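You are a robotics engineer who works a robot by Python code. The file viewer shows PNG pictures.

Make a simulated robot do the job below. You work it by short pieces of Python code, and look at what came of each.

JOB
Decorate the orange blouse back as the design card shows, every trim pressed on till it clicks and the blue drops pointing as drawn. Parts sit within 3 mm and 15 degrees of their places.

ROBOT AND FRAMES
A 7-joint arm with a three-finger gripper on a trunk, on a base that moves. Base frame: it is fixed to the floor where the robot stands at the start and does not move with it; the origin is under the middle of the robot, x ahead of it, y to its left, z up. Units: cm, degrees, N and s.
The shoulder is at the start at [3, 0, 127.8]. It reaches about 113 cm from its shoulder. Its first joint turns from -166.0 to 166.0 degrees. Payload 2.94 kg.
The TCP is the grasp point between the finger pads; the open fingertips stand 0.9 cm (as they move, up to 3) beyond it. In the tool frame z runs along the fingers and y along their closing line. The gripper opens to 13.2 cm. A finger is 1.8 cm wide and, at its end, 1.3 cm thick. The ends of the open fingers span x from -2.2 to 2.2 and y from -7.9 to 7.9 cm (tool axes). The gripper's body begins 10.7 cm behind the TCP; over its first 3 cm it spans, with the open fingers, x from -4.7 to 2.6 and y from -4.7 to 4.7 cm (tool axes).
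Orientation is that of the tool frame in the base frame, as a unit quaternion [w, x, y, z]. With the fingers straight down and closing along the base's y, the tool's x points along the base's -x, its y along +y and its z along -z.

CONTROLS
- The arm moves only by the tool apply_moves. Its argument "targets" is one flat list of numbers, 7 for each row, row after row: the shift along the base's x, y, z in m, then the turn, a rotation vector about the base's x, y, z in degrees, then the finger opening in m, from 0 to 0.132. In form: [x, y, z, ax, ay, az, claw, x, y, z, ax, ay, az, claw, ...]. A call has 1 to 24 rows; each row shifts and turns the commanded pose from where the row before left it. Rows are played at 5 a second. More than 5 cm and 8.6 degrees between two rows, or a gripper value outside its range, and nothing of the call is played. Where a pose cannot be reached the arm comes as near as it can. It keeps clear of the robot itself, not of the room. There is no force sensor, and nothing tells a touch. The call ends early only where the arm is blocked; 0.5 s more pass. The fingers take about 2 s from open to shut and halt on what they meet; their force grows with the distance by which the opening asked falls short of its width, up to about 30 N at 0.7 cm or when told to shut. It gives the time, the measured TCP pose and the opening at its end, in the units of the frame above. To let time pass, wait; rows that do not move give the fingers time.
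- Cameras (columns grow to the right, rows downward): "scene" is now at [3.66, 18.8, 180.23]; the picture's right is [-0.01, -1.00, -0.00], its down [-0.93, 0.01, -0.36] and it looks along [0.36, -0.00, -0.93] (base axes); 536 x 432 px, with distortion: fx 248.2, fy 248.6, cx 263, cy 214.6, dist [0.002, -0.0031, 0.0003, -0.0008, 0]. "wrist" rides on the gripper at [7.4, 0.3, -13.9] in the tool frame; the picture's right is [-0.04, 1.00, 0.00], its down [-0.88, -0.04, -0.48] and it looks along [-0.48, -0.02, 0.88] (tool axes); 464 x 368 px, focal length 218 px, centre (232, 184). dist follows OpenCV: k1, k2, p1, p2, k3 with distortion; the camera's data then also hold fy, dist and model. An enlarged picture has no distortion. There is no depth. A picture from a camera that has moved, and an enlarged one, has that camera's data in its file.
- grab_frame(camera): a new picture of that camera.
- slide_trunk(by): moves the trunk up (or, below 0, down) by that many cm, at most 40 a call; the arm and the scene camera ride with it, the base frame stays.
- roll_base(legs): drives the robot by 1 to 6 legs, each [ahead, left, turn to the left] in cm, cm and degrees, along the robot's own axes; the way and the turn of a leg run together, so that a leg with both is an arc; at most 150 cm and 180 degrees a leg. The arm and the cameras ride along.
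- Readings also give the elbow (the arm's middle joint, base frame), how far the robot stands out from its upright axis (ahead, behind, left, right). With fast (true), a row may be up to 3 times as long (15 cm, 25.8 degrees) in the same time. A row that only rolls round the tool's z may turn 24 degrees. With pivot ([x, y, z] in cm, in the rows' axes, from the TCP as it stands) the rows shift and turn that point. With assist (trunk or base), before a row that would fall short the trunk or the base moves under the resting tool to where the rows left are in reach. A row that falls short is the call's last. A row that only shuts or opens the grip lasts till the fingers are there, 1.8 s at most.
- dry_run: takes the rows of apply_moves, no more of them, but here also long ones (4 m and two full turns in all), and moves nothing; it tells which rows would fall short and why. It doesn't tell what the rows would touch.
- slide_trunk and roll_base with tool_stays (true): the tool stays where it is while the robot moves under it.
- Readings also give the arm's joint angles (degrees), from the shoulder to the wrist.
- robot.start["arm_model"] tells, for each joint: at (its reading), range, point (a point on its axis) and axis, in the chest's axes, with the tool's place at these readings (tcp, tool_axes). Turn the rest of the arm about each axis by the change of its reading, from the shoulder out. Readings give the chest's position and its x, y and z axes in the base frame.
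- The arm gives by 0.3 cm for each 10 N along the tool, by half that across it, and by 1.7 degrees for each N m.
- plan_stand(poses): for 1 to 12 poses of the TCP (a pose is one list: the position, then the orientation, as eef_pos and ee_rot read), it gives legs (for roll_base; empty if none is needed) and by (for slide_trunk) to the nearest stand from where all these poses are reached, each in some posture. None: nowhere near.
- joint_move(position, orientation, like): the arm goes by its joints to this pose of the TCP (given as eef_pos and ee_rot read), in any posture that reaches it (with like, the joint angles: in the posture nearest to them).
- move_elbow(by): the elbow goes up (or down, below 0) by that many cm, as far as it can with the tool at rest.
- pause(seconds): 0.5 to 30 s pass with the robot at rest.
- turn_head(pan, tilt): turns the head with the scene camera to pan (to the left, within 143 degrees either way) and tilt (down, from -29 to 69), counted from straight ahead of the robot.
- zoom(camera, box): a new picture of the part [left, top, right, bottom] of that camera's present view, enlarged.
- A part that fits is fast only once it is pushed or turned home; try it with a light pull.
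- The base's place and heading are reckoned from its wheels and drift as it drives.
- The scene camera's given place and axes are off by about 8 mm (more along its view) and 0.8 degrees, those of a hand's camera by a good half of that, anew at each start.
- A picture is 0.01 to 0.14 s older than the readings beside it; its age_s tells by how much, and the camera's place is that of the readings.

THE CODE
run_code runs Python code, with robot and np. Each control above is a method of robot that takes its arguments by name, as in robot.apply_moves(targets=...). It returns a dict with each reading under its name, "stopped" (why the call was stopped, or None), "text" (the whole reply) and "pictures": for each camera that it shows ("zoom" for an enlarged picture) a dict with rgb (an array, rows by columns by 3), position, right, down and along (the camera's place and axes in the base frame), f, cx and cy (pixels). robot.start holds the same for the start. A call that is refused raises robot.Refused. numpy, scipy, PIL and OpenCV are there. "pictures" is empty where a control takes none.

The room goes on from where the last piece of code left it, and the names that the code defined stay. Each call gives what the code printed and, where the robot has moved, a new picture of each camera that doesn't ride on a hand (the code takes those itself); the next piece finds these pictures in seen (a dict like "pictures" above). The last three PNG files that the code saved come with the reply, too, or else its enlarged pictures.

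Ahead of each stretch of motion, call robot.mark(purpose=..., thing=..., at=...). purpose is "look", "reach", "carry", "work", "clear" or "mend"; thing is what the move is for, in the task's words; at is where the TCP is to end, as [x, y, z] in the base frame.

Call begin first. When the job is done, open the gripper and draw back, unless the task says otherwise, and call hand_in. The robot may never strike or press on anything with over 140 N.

Request:
begin()

```text
The code runs in /workdir/runs/start0.
time: 0.0
eef_pos: [47.28, -25.23, 107.52]
ee_rot: [0.0, 0.0, 1.0, 0.0]
gripper_width: 13.2
joint angles: [29.8, 9.9, 30.3, 101.1, 0.1, 38.7, -29.8]
elbow: [21.76, -10.34, 164.15]
trunk travel left (down, up): [-34.2, 19.8]
robot x, y, heading: [-0.2, -0.35, -0.1]
stands out: [54.0, 27.0, 27.0, 34.0]
chest position: [0.43, -0.16, 127.71]
chest axes: [[1.0, 0.0, -0.0038], [0.0, 1.0, 0.0009], [0.0038, -0.0009, 1.0]]
head pan, tilt: [-0.3, 68.8]
at 0 s; pictures: scene
```

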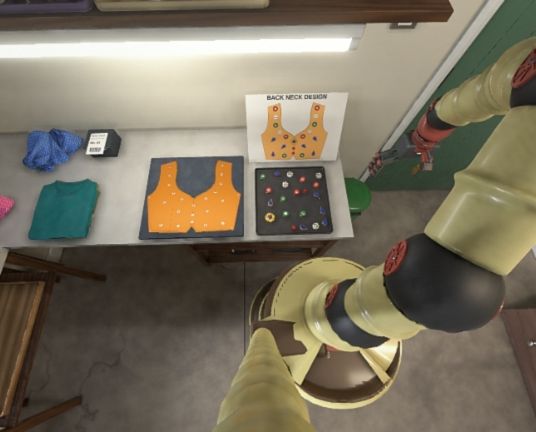

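```python
from PIL import Image
import cv2, json
print({k:v for k,v in robot.start.items() if k not in('pictures','text')})
print({k:v for k,v in robot.start['pictures']['scene'].items() if k!='rgb'})
Z={}
for n,b in dict(card=[240,85,352,170],blouse=[132,150,252,245],tray=[245,158,345,242]).items():
    r=robot.zoom(camera='scene',box=b)
    p=r['pictures']['zoom'];Z[n]=p
    print(n,p['rgb'].shape,{k:v for k,v in p.items() if k!='rgb'})
    Image.fromarray(p['rgb']).save(n+'.png')
```

```text
{'stopped': None, 'time': 0.0, 'eef_pos': [47.28, -25.23, 107.52], 'ee_rot': [0.0, 0.0, 1.0, 0.0], 'gripper_width': 13.2, 'joint angles': [29.8, 9.9, 30.3, 101.1, 0.1, 38.7, -29.8], 'elbow': [21.76, -10.34, 164.15], 'trunk travel left (down, up)': [-34.2, 19.8], 'robot x, y, heading': [-0.2, -0.35, -0.1], 'stands out': [54.0, 27.0, 27.0, 34.0], 'chest position': [0.43, -0.16, 127.71], 'chest axes': [[1.0, 0.0, -0.0038], [0.0, 1.0, 0.0009], [0.0038, -0.0009, 1.0]], 'head pan, tilt': [-0.3, 68.8], 'arm_model': {'at': [29.76, 9.87, 30.27, 101.06, 0.11, 38.65, -29.84], 'range': [[-164.0, 164.0], [-84.0, 118.0], [-26.0, 95.0], [2.0, 147.0], [-164.0, 164.0], [-115.0, 115.0], [-172.0, 172.0]], 'point': [[2.58, 0.1, -17.68], [2.51, 0.12, 0.12], [5.76, -1.77, 22.16], [20.98, -10.49, 36.64], [31.01, -16.21, 28.99], [46.35, -24.96, 7.18], [46.4, -24.96, 0.18]], 'axis': [[0.0038, -0.0009, -1.0], [0.4963, 0.8681, 0.0011], [0.4963, 0.8681, 0.0011], [0.4963, 0.8681, 0.0011], [0.5468, -0.3116, -0.7771], [0.4977, 0.8674, 0.0023], [0.0065, -0.001, -1.0]], 'slides': [False, False, False, False, False, False, False], 'tcp': [46.53, -24.98, -19.62], 'tool_axes': [[-1.0, 0.0, -0.0065], [0.0, 1.0, -0.001], [0.0065, -0.001, -1.0]]}}
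{'position': array([  3.66,  18.8 , 180.23]), 'right': array([-5.2e-03, -1.0e+00, -9.0e-04]), 'down': array([-0.9334,  0.0051, -0.3588]), 'along': array([ 0.3588, -0.001 , -0.9334]), 'f': 248.2, 'cx': 263.0, 'cy': 214.6, 'fy': 248.6, 'dist': array([ 0.002 , -0.0031,  0.0003, -0.0008,  0.    ]), 'model': 'radial', 'age_s': 0.043}
card (434, 536, 3) {'position': array([  3.66,  18.8 , 180.23]), 'right': array([-5.2e-03, -1.0e+00, -9.0e-04]), 'down': array([-0.9334,  0.0051, -0.3588]), 'along': array([ 0.3588, -0.001 , -0.9334]), 'f': 1186.6, 'cx': 110.0, 'cy': 632.9, 'age_s': 0.043}
blouse (434, 536, 3) {'position': array([  3.66,  18.8 , 180.23]), 'right': array([-5.2e-03, -1.0e+00, -9.0e-04]), 'down': array([-0.9334,  0.0051, -0.3588]), 'along': array([ 0.3588, -0.001 , -0.9334]), 'f': 1110.1, 'cx': 585.0, 'cy': 293.3, 'age_s': 0.043}
tray (434, 536, 3) {'position': array([  3.66,  18.8 , 180.23]), 'right': array([-5.2e-03, -1.0e+00, -9.0e-04]), 'down': array([-0.9334,  0.0051, -0.3588]), 'along': array([ 0.3588, -0.001 , -0.9334]), 'f': 1284.3, 'cx': 102.3, 'cy': 292.3, 'age_s': 0.043}
at 0 s; pictures: card.png, blouse.png, tray.png
```

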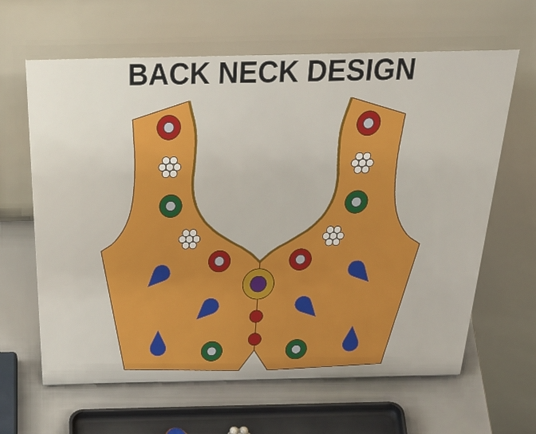

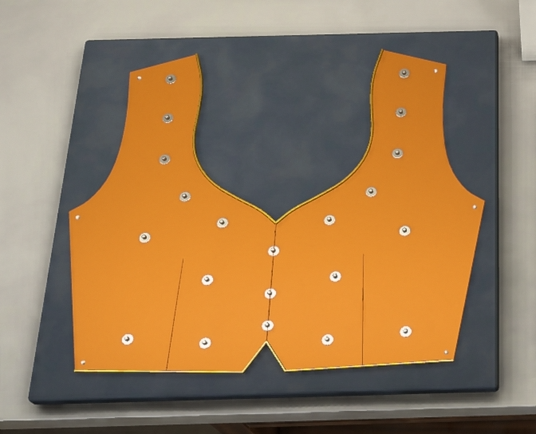

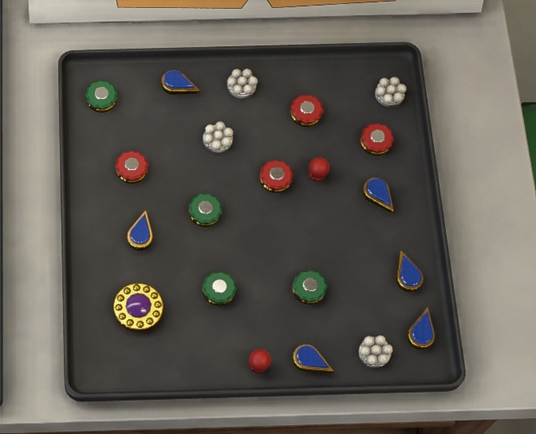

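```python
r=robot.grab_frame(camera='wrist');W0=r['pictures']['wrist']
print({k:v for k,v in W0.items() if k!='rgb'})
Image.fromarray(W0['rgb']).resize((928,736),Image.LANCZOS).save('w0.png')
S0=robot.start['pictures']['scene']
Image.fromarray(S0['rgb']).resize((1072,864),Image.LANCZOS).save('s0.png')
r=robot.zoom(camera='scene',box=[253,95,343,167]);p=r['pictures']['zoom'];Z['card2']=p
Image.fromarray(p['rgb']).resize((1072,868),Image.LANCZOS).save('card2.png')
```

```text
{'position': array([ 39.82, -24.82, 121.44]), 'right': array([ 4.280e-02,  9.991e-01, -6.000e-04]), 'down': array([ 0.8789, -0.0373,  0.4756]), 'along': array([ 0.4752, -0.0209, -0.8796]), 'f': 217.7, 'cx': 232.0, 'cy': 184.0, 'age_s': 0.025}
at 0 s; pictures: w0.png, s0.png, card2.png
```

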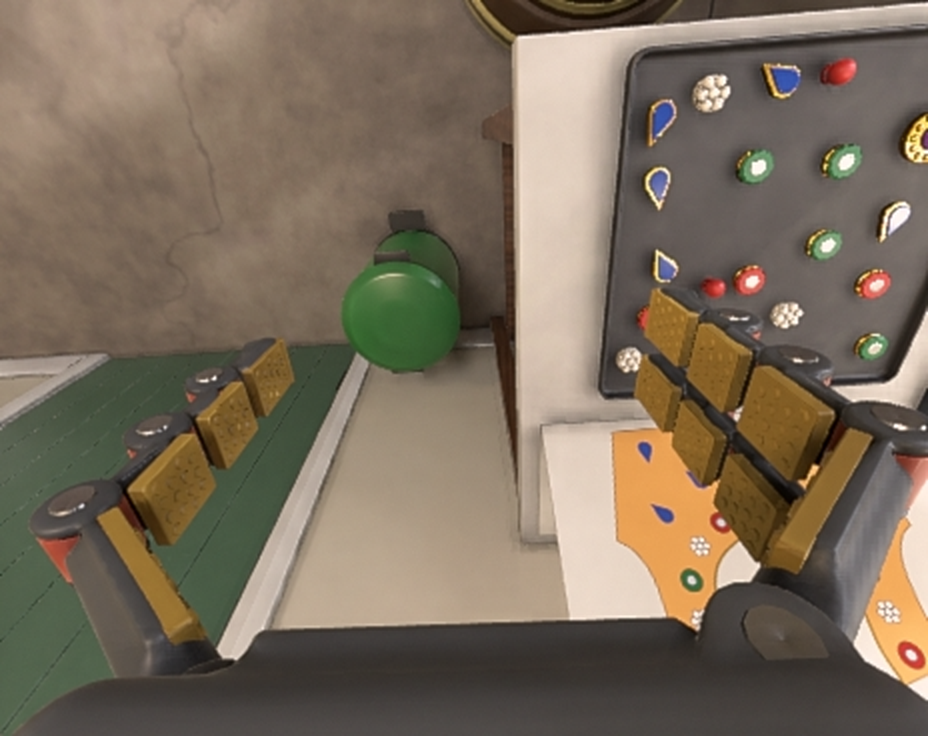

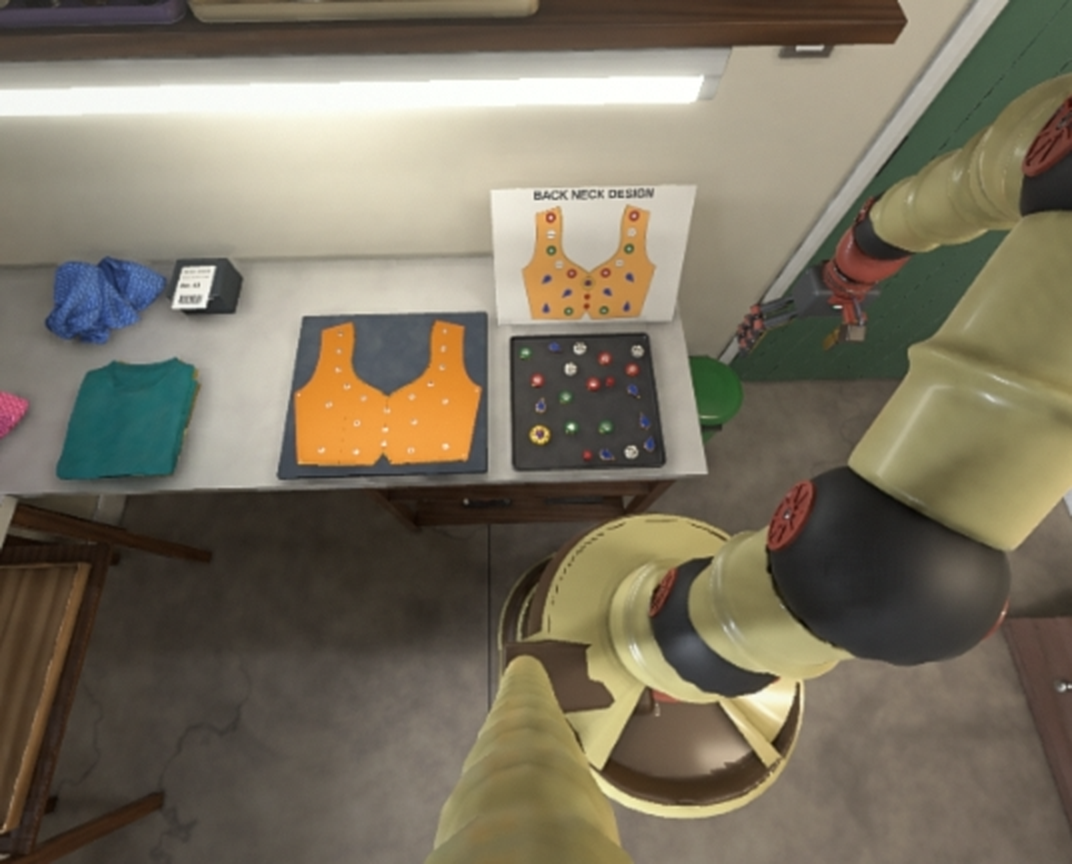

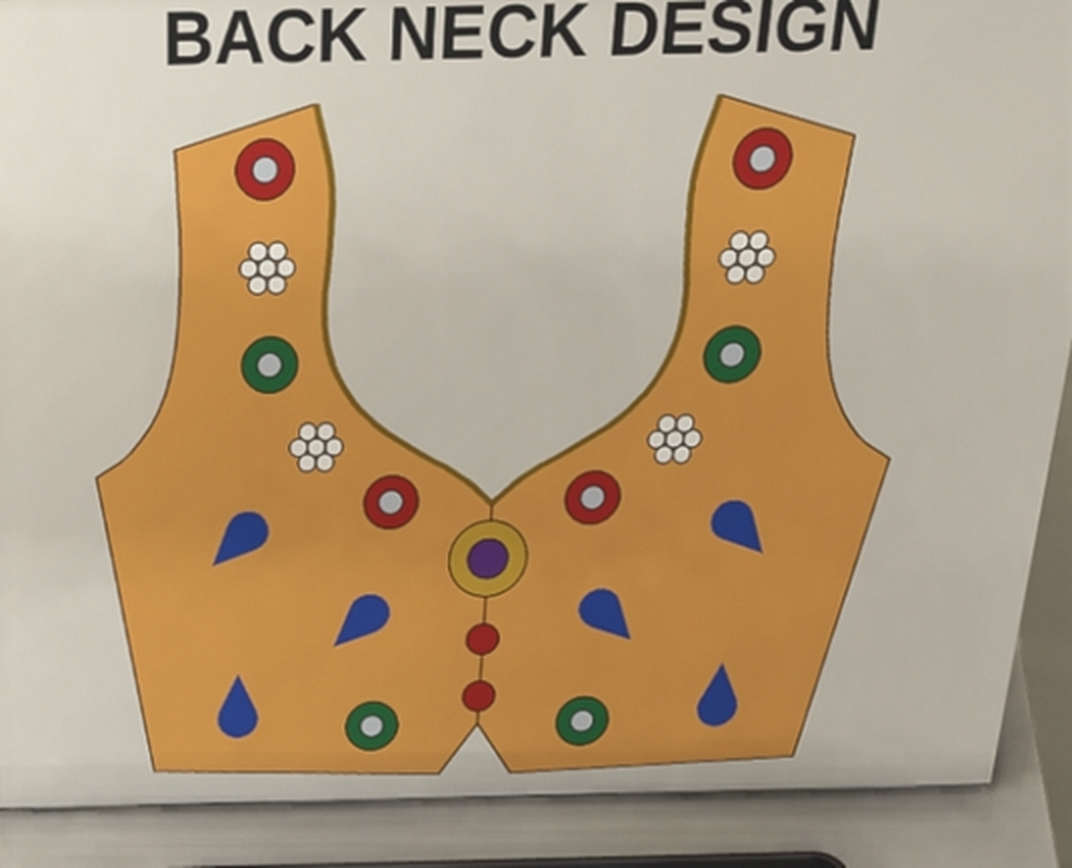

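```python
def ray(p,u,v):
    d=p['along']+p['right']*(u-p['cx'])/p['f']+p['down']*(v-p['cy'])/p.get('fy',p['f'])
    return d/np.linalg.norm(d)
def onz(p,u,v,z):
    d=ray(p,u,v);return p['position']+d*(z-p['position'][2])/d[2]
def proj(p,X):
    d=np.asarray(X,float)-p['position'];z=d@p['along']
    return np.stack([p['cx']+p['f']*(d@p['right'])/z,p['cy']+p.get('fy',p['f'])*(d@p['down'])/z],-1)
def tri(obs):
    A=np.zeros((3,3));b=np.zeros(3)
    for p,u,v in obs:
        d=ray(p,u,v);M=np.eye(3)-np.outer(d,d);A+=M;b+=M@p['position']
    X=np.linalg.solve(A,b)
    e=[np.linalg.norm(np.cross(X-p['position'],ray(p,u,v))) for p,u,v in obs]
    return X,np.round(e,2)
def zoom(cam,box,name=None,s=2):
    p=robot.zoom(camera=cam,box=[float(x) for x in box])['pictures']['zoom']
    if name:
        h,w=p['rgb'].shape[:2]
        Image.fromarray(p['rgb']).resize((w*s,h*s),Image.LANCZOS).save(name+'.png')
    return p
Z['wt']=zoom('wrist',[300,10,464,140],'wt')
Z['wt2']=zoom('wrist',[290,100,464,238],'wt2')
Z['tray2']=zoom('scene',[250,164,340,236],'tray2')
for k in('wt','wt2','tray2'):print({a:b for a,b in Z[k].items() if a in('f','cx','cy')},Z[k]['rgb'].shape)
```

```text
{'f': 616.0, 'cx': -192.4, 'cy': 492.4} (368, 464, 3)
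{'f': 580.6, 'cx': -154.7, 'cy': 224.0} (368, 464, 3)
{'f': 1478.1, 'cx': 77.1, 'cy': 303.7} (434, 536, 3)
at 0 s; pictures: wt.png, wt2.png, tray2.png
```

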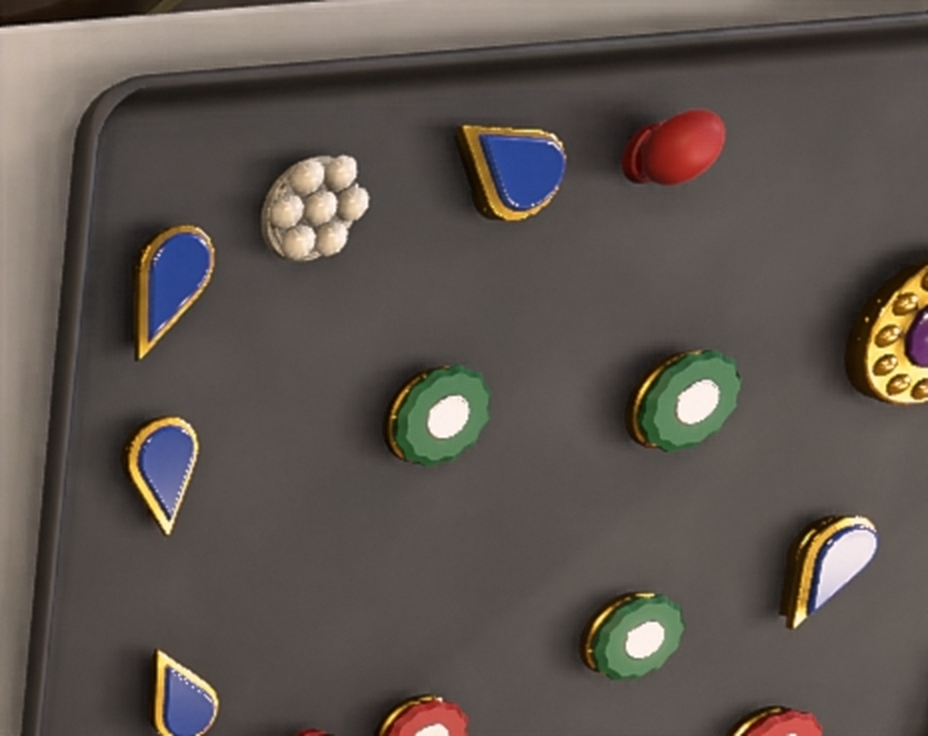

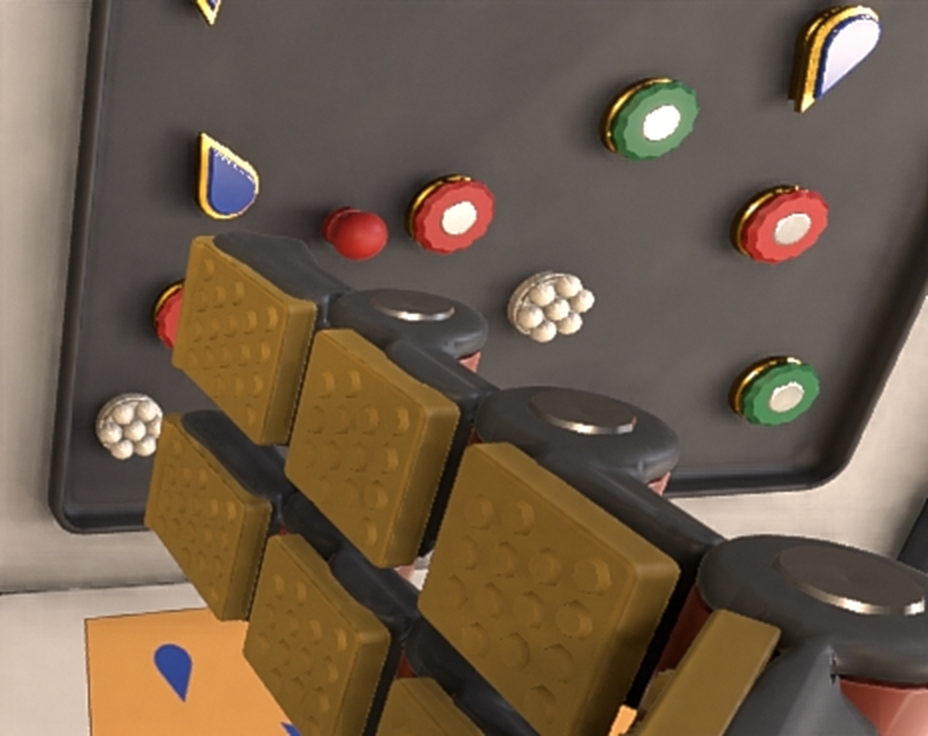

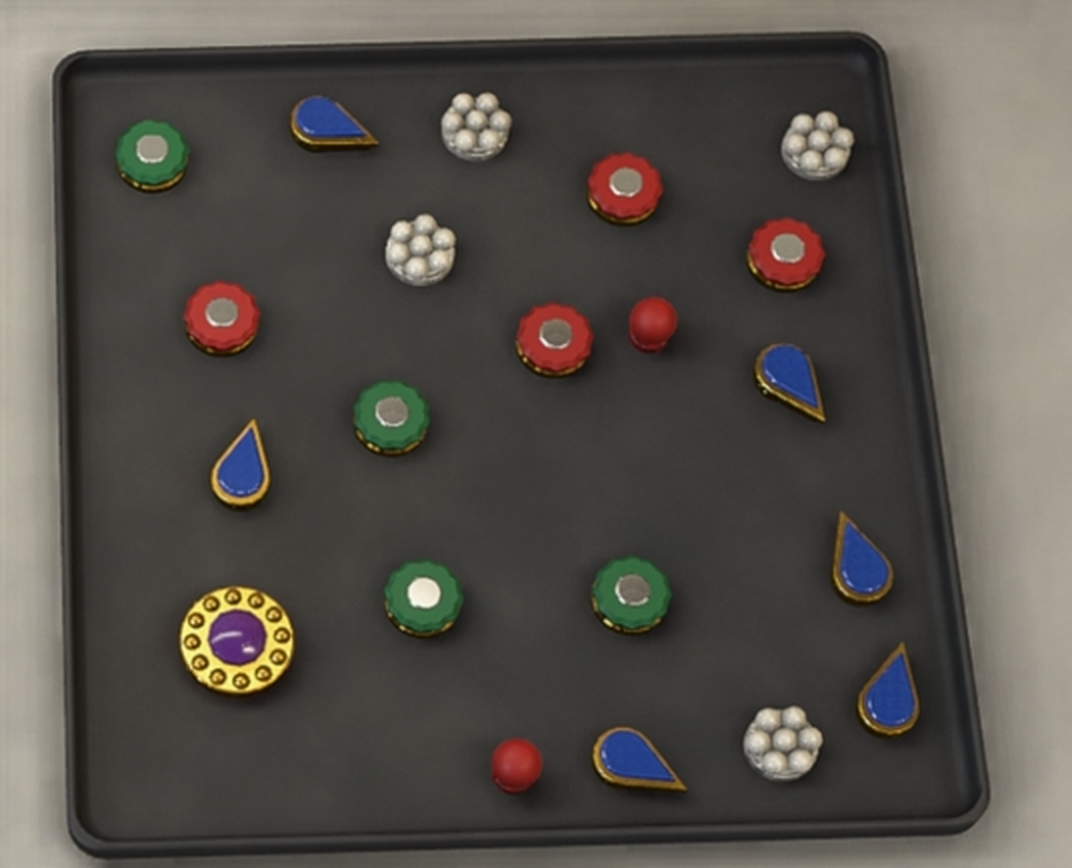

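```python
np.set_printoptions(precision=2,suppress=True,linewidth=150)
T=Z['tray2']
pairs={'g_r':((633,590),'wt',(447,416)),'g_m':((423,592),'wt',(697,402)),'g_c':((391,411),'wt',(644,639)),
'r_c':((555,333),'wt2',(459,217)),'r_l':((222,313),'wt2',(791,229)),'g_far':((152,149),'wt2',(786,397)),
'p_near':((784,740),'wt',(321,207)),'p_c':((421,245),'wt2',(556,310)),'p_fr':((820,142),'wt2',(134,431)),
'bead':((517,764),'wt',(685,147)),'bead2':((653,321),'wt2',(359,235)),
'tipA':((903,643),'wt',(139,359)),'tipB':((842,511),'wt',(167,534)),'tipC':((686,789),'wt',(462,125)),'tipD':((825,421),'wt',(159,650)),'tipE':((254,419),'wt',(793,629))}
for k,(a,w,b) in pairs.items():
    print(k,*tri([(T,a[0]/2,a[1]/2),(Z[w],b[0]/2,b[1]/2)]))
```

```text
g_r [43.45  1.11 78.78] [0.2 0.2]
g_m [43.4   8.83 78.76] [0.18 0.18]
g_c [50.75  9.75 78.79] [0.19 0.19]
r_c [53.97  3.39 78.85] [0.21 0.21]
r_l [54.96 16.07 78.8 ] [0.24 0.24]
g_far [62.09 18.69 78.85] [0.24 0.24]
p_near [37.65 -4.02 78.53] [0.19 0.19]
p_c [57.93  8.32 78.66] [0.26 0.26]
p_fr [62.48 -7.51 78.71] [0.36 0.36]
bead [36.64  5.76 79.07] [0.2 0.2]
bead2 [54.4  -0.34 79.06] [0.25 0.25]
tipA [41.44 -8.71 78.43] [0.21 0.21]
tipB [46.68 -6.96 78.47] [0.19 0.19]
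tipC [35.82 -0.37 78.44] [0.16 0.16]
tipD [50.42 -6.63 78.53] [0.25 0.25]
tipE [50.64 14.92 78.5 ] [0.25 0.25]
at 0 s; pictures: none, as the robot has not moved
```

```python
Z['bl']=zoom('scene',[138,155,200,240],'bl')
Z['br']=zoom('scene',[185,155,247,240],'br')
Z['grip']=zoom('scene',[355,115,445,187],'grip')
for k in('bl','br','grip'):print({a:b for a,b in Z[k].items() if a in('f','cx','cy')},Z[k]['rgb'].shape)
```

```text
{'f': 1269.2, 'cx': 747.9, 'cy': 304.2} (434, 536, 3)
{'f': 1269.2, 'cx': 508.0, 'cy': 304.2} (434, 536, 3)
{'f': 1472.6, 'cx': -546.5, 'cy': 594.3} (434, 536, 3)
at 0 s; pictures: bl.png, br.png, grip.png
```

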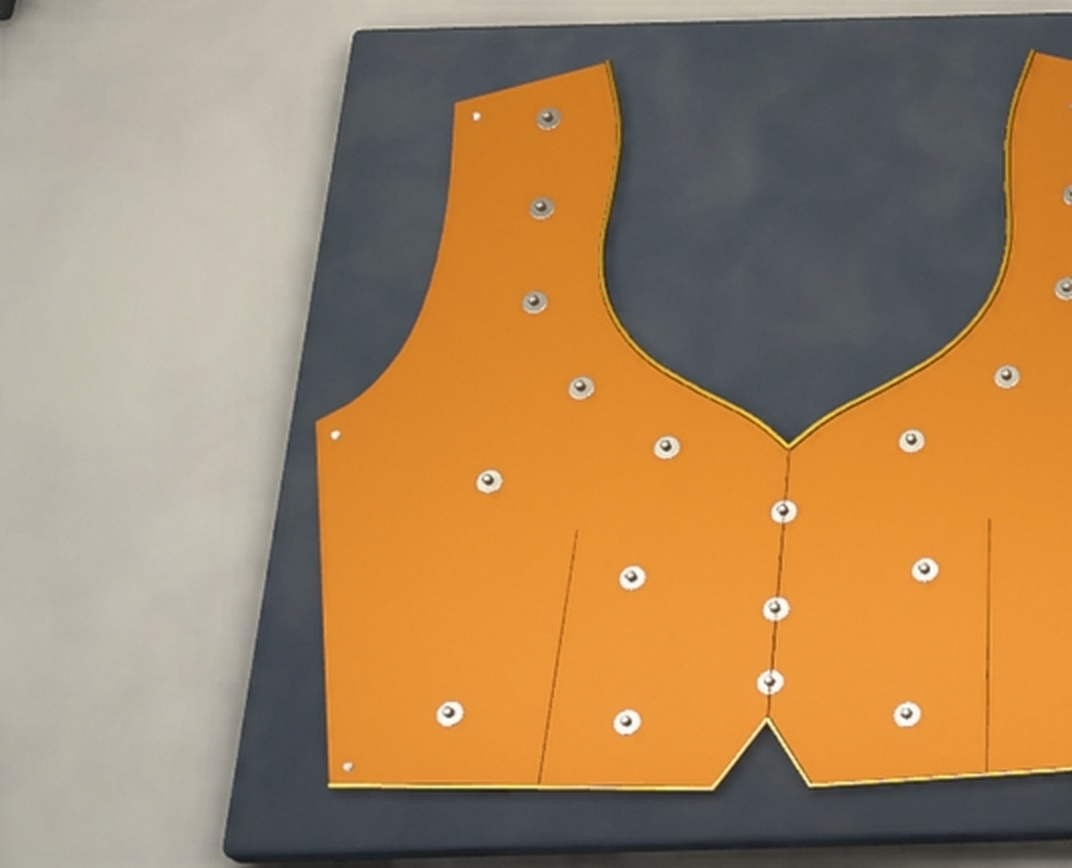

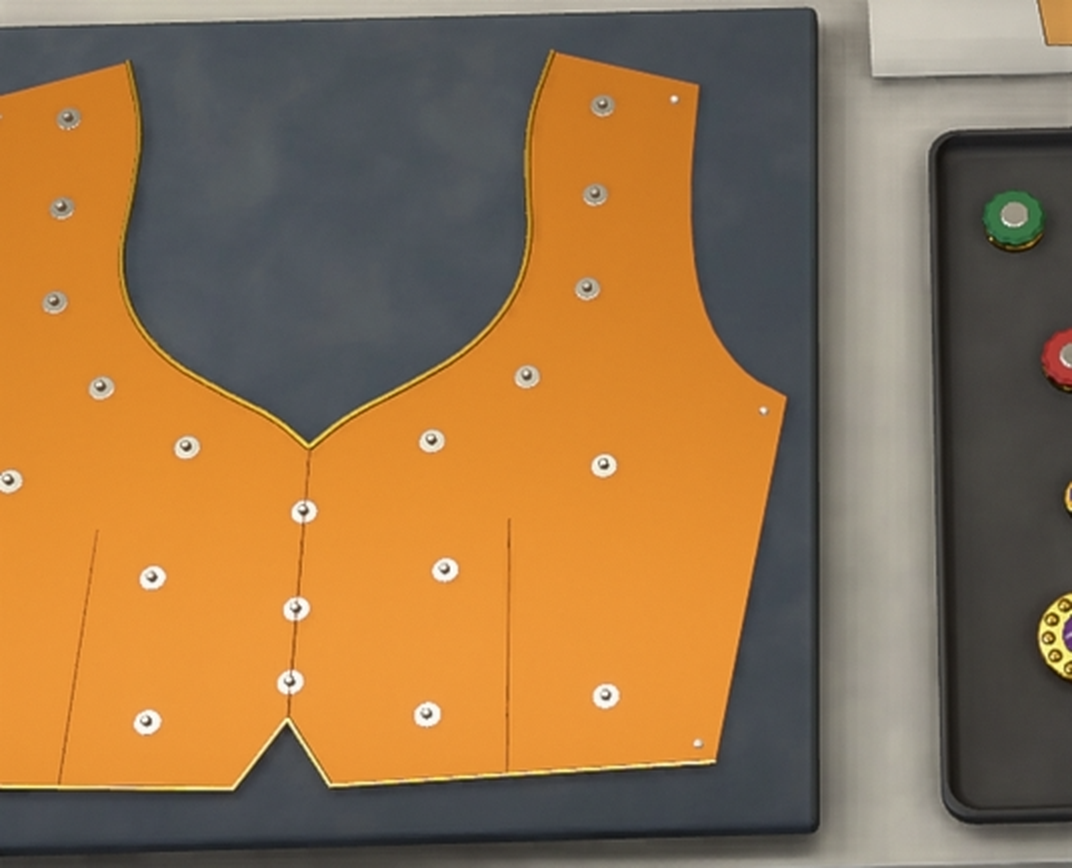

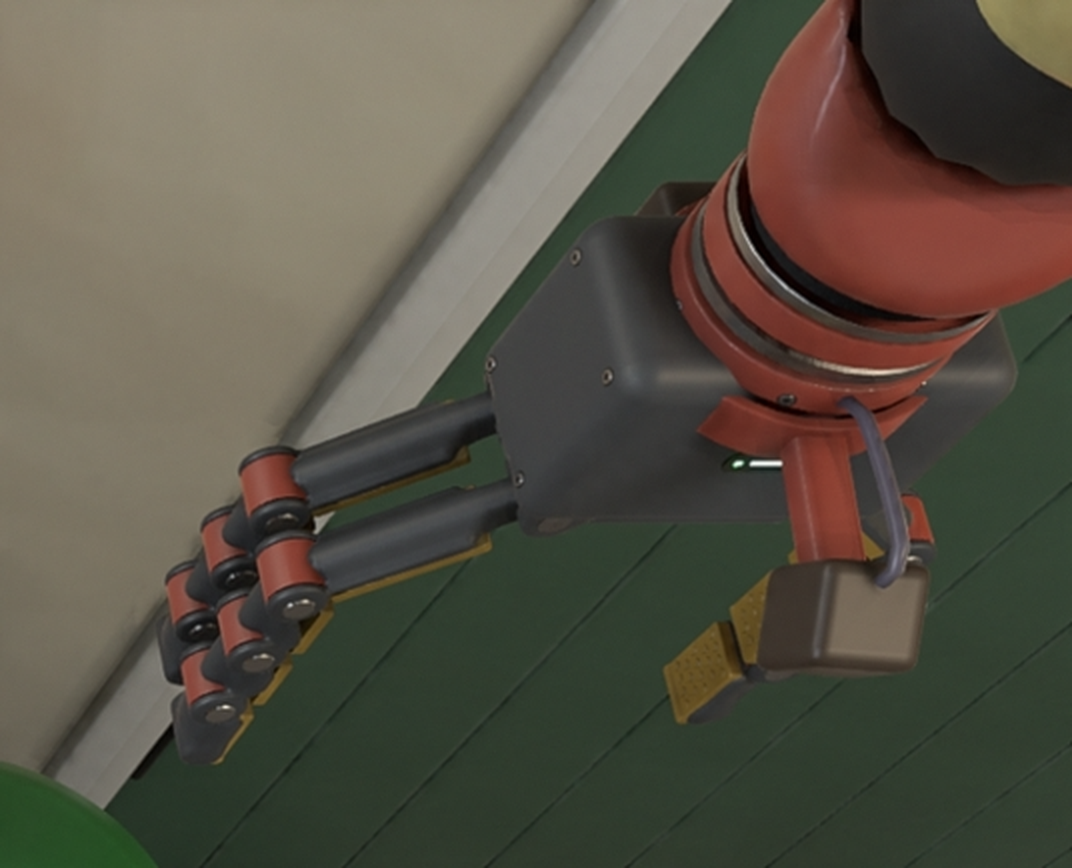

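```python
from scipy.spatial.transform import Rotation as Rot
# studs (2x px in bl / br), card px (2x in card2)
SL={'L1':((548,118),(265,170),'red'),'L2':((541,208),(267,268),'pearl'),'L3':((534,302),(269,365),'green'),'L4':((581,388),(316,447),'pearl'),'L5':((666,447),(391,502),'red'),
'L6':((489,481),(248,532),'drop'),'L7':((632,577),(369,614),'drop'),'L8':((449,714),(238,717),'drop'),'L9':((626,722),(371,726),'green'),
'C1':((784,511),(488,558),'medal'),'C2':((776,609),(482,639),'bead'),'C3':((770,682),(479,696),'bead')}
SR={'R1':((602,105),(762,158),'red'),'R2':((595,194),(747,257),'pearl'),'R3':((587,288),(732,354),'green'),'R4':((527,376),(674,439),'pearl'),'R5':((431,440),(592,497),'red'),
'R6':((603,465),(733,521),'drop'),'R7':((445,570),(601,609),'drop'),'R8':((606,696),(717,706),'drop'),'R9':((427,714),(582,721),'green')}
stud0={};cardpx={};kind={}
for D,p in((SL,Z['bl']),(SR,Z['br'])):
    for k,(a,c,t) in D.items():
        stud0[k]=onz(p,a[0]/2,a[1]/2,78.0);cardpx[k]=c;kind[k]=t
ks=list(stud0)
nd=[k for k in ks if kind[k]!='drop']
H,_=cv2.findHomography(np.array([cardpx[k] for k in nd],float),np.array([stud0[k][:2] for k in nd]))
def hp(c):
    v=H@np.array([c[0],c[1],1.]);return v[:2]/v[2]
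for k in ks:print(k,kind[k],stud0[k],hp(cardpx[k])-stud0[k][:2])
tips={'L6':(213,566),'L7':(333,647),'L8':(238,674),'R6':(763,554),'R7':(631,640),'R8':(723,662)}
for k,t in tips.items():
    d=hp(t)-hp(cardpx[k]);d2=hp(t)-stud0[k][:2];print(k,np.degrees(np.arctan2(d[1],d[0])),np.linalg.norm(d),np.degrees(np.arctan2(d2[1],d2[0])),np.linalg.norm(d2))
d=stud0['C1']-stud0['C3'];print('axis',np.degrees(np.arctan2(d[1],d[0])));d=stud0['L8']-stud0['R8'];print(np.degrees(np.arctan2(d[1],d[0]))-90)
poses=[[*stud0[k][:2],z,0,0,1,0] for k in('L1','L6','L8','R1') for z in(80.5,88)]+[[62.5,-7.5,80,0,0,1,0],[36,-4,80,0,0,1,0]]
print(robot.plan_stand(poses=[[float(x) for x in p] for p in poses])['text'])
cur=np.array([47.28,-25.23,107.52])
for k in('L1','L6'):
    d=(np.array([*stud0[k][:2],80.5])-cur)/100
    print(robot.dry_run(targets=[*d.tolist(),0,0,0,0.05])['text'])
```

```text
L1 red [67.7  62.76 78.  ] [-0.02 -0.01]
L2 pearl [62.91 62.46 78.  ] [0.02 0.  ]
L3 green [58.06 62.15 78.  ] [-0.01  0.02]
L4 pearl [53.73 59.48 78.  ] [0.03 0.02]
L5 red [50.81 55.36 78.  ] [-0.01 -0.04]
L6 drop [49.21 62.97 78.  ] [-0.06 -0.02]
L7 drop [44.62 56.14 78.  ] [-0.08 -0.02]
L8 drop [38.4  63.19 78.  ] [ 0.11 -0.04]
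L9 green [38.   55.62 78.  ] [-0.02 -0.01]
C1 medal [47.7  49.85 78.  ] [ 0.01 -0.  ]
C2 bead [43.1  49.75 78.  ] [0.01 0.03]
C3 bead [39.76 49.69 78.  ] [ 0.01 -0.02]
R1 red [68.26 37.9  78.  ] [ 0.01 -0.01]
R2 pearl [63.51 37.97 78.  ] [-0.01 -0.  ]
R3 green [58.63 38.07 78.  ] [-0. -0.]
R4 pearl [54.22 40.51 78.  ] [-0.01  0.03]
R5 red [51.09 44.56 78.  ] [-0.01 -0.01]
R6 drop [49.84 36.87 78.  ] [-0.06 -0.08]
R7 drop [44.88 43.47 78.  ] [-0.04 -0.09]
R8 drop [39.06 36.17 78.  ] [0.13 0.06]
R9 green [38.29 43.73 78.  ] [-0. -0.]
L6 135.78074962365417 2.640242664894927 137.01292842371834 2.674024782576472
L7 135.3209308825727 2.6767198815194613 136.70894687792858 2.7226164613187103
L8 1.88086141362346 2.5516360825501248 0.8927874621299979 2.6634737055133706
R6 -134.094694983998 2.6215412735523884 -133.8060847181029 2.7180023223092293
R7 -133.7756613298919 2.5728235056692483 -133.0553013426863 2.661752007742261
R8 0.3246452073896995 2.5967742813962142 1.6662133676572244 2.7327829732801496
axis 1.1575633952786932
1.3988086307927716
legs: [[7.5, 15.0, 0.0]]
by: -10.0
would fall short: row 1 (row 1: the arm is stretched; short by 7.0 cm and 0.0 degrees; no clear posture reaches the last pose from here; it does with the base 7.1 cm ahead and 7.1 to the left and the trunk moved by -15.0; it does with the tool turned by [21.0, -21.0, 0.0] degrees about the base axes; with assist the robot looks for a place from which the rows are in reach)
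every row is in reach
at 0 s; pictures: scene
```

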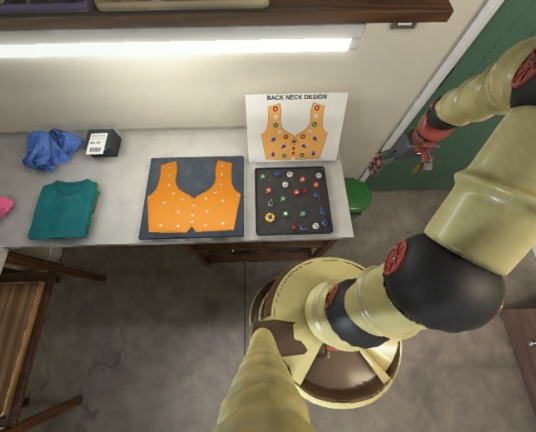

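```python
Z['s1']=zoom('wrist',[375,15,452,76],'s1',2)
Z['s2']=zoom('wrist',[387,60,464,121],'s2',2)
Z['s3']=zoom('wrist',[315,25,392,86],'s3',2)
for k in('s1','s2','s3'):print({a:b for a,b in Z[k].items() if a in('f','cx','cy')},Z[k]['rgb'].shape)
```

```text
{'f': 1312.0, 'cx': -861.7, 'cy': 1018.6} (368, 464, 3)
{'f': 1312.0, 'cx': -934.0, 'cy': 747.4} (368, 464, 3)
{'f': 1312.0, 'cx': -500.2, 'cy': 958.3} (368, 464, 3)
at 0 s; pictures: s1.png, s2.png, s3.png
```

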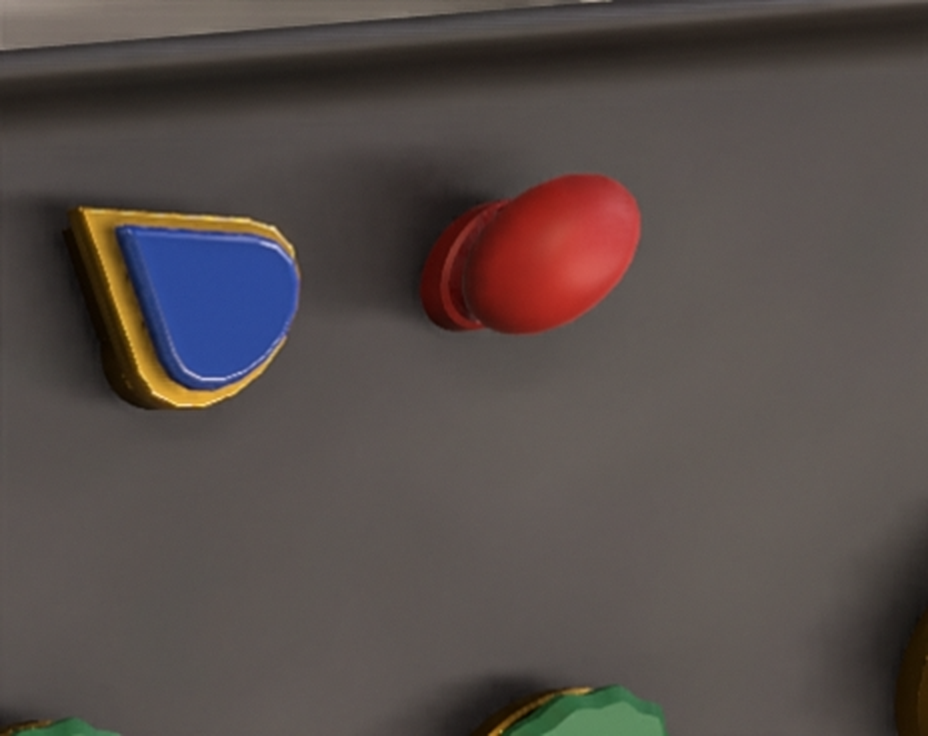

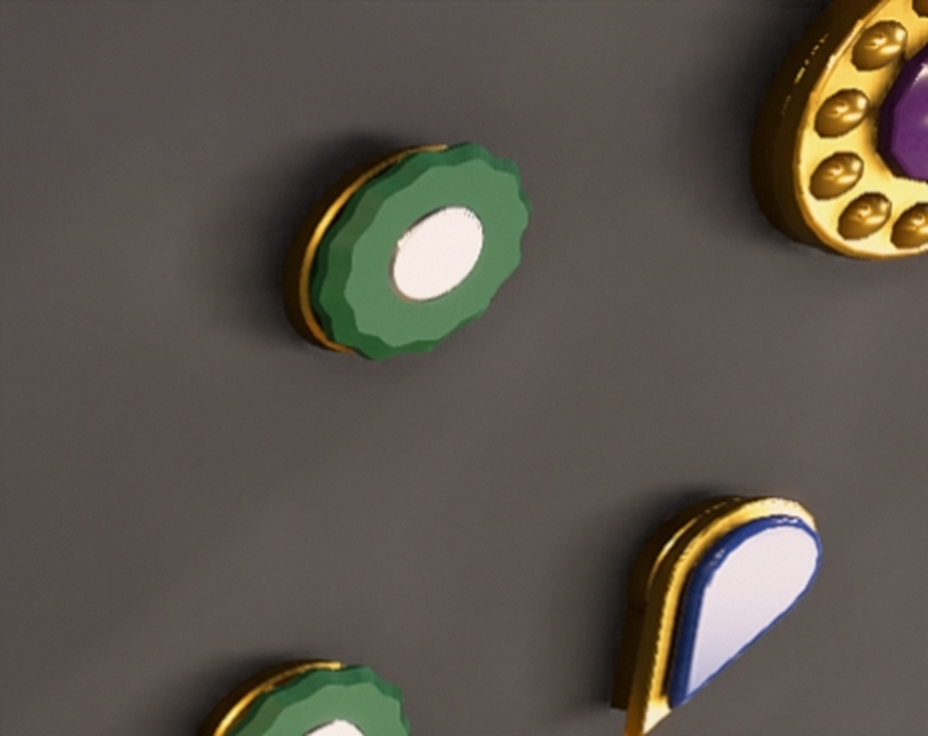

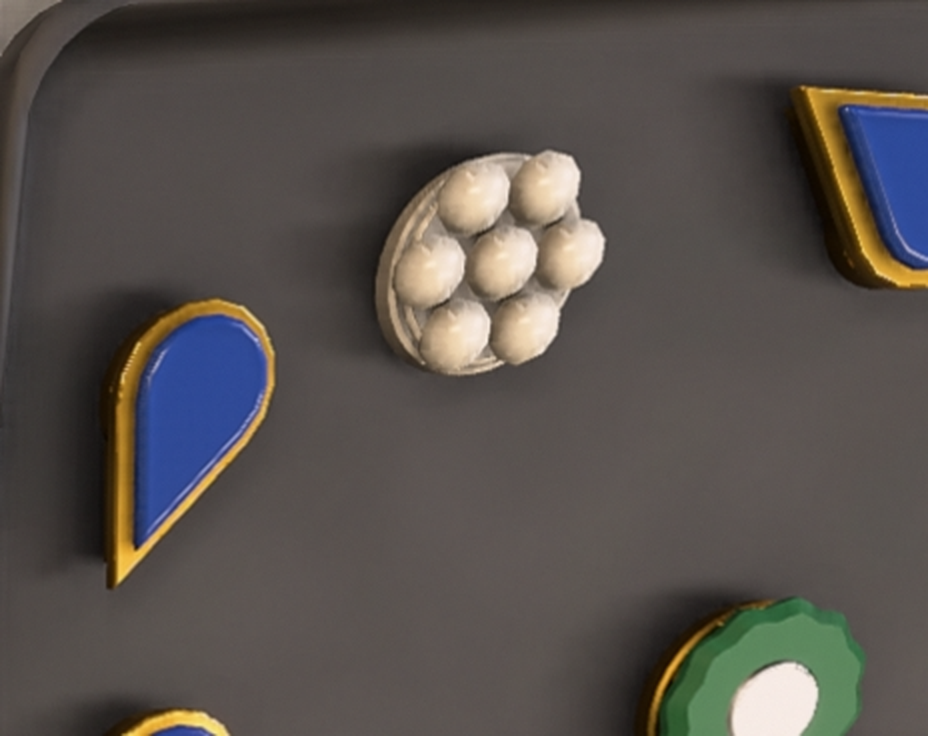

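```python
robot.mark(purpose='reach',thing='trims in the tray',at=[47.3,0.8,107.5])
r=robot.roll_base(legs=[[0,26,0]]);print(r['text'])
W1=robot.grab_frame(camera='wrist')['pictures']['wrist']
Image.fromarray(W1['rgb']).resize((928,736),Image.LANCZOS).save('w1.png')
print({k:v for k,v in W1.items() if k!='rgb'})
```

```text
time: 2.0
eef_pos: [47.3, 1.27, 107.54]
ee_rot: [-0.001, 0.002, 1.0, 0.002]
gripper_width: 13.2
joint angles: [29.8, 9.9, 30.2, 101.0, 0.1, 38.8, -29.8]
elbow: [21.75, 15.9, 164.12]
trunk travel left (down, up): [-34.2, 19.8]
robot x, y, heading: [0.25, 26.69, 0.1]
stands out: [54.0, 27.0, 27.0, 34.2]
chest position: [0.46, 26.32, 127.72]
chest axes: [[1.0, -0.0007, -0.0039], [0.0007, 1.0, 0.0025], [0.0039, -0.0025, 1.0]]
head pan, tilt: [-0.3, 68.8]
{'position': array([ 39.8 ,   1.57, 121.57]), 'right': array([0.05, 1.  , 0.  ]), 'down': array([ 0.88, -0.04,  0.47]), 'along': array([ 0.47, -0.02, -0.88]), 'f': 217.7, 'cx': 232.0, 'cy': 184.0, 'age_s': 0.018}
at 2 s; pictures: scene, w1.png
```

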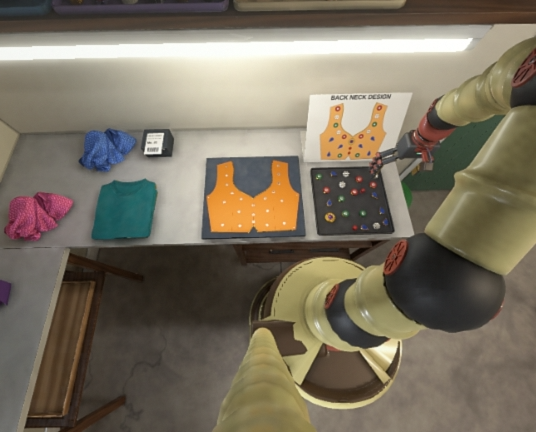

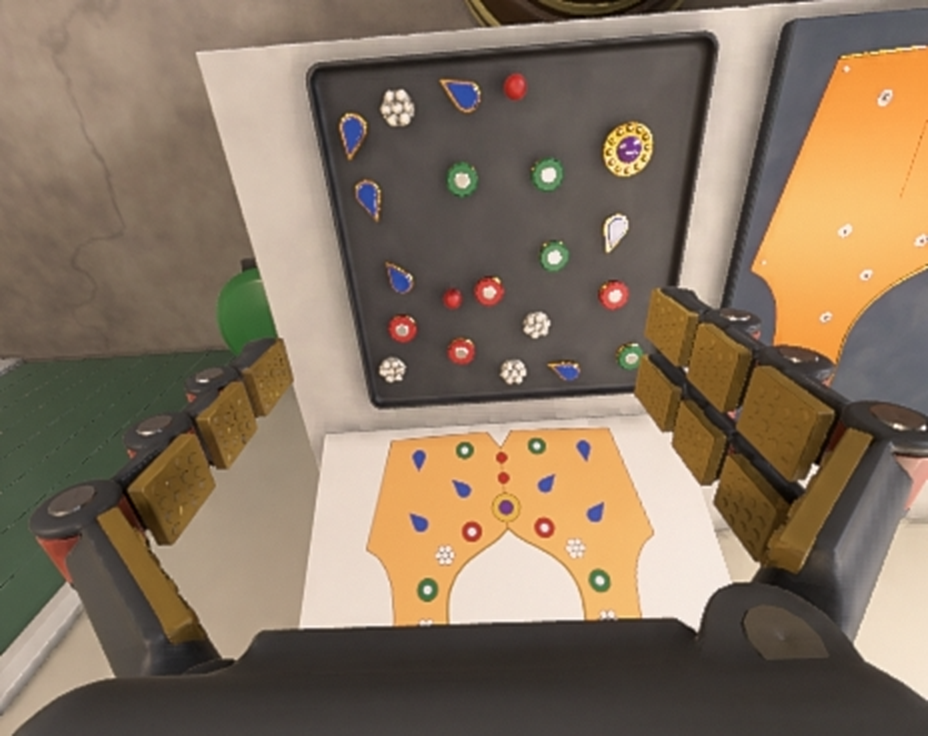

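```python
R1=r
print(r['eef_pos'],r['ee_rot'],repr(W1['position'].tolist()),W1['along'].tolist())
S1=seen['scene']
Z['b2']=zoom('scene',[203,157,303,238],'b2')
Z['t2']=zoom('scene',[308,164,398,236],'t2')
Z['w1b']=zoom('wrist',[365,20,464,175],'w1b')
Z['w1t']=zoom('wrist',[160,25,340,200],None)
```

```text
[47.3, 1.27, 107.54] [-0.001, 0.002, 1.0, 0.002] [39.8, 1.57, 121.57] [0.4732, -0.0179, -0.8809]
at 2 s; pictures: b2.png, t2.png, w1b.png
```

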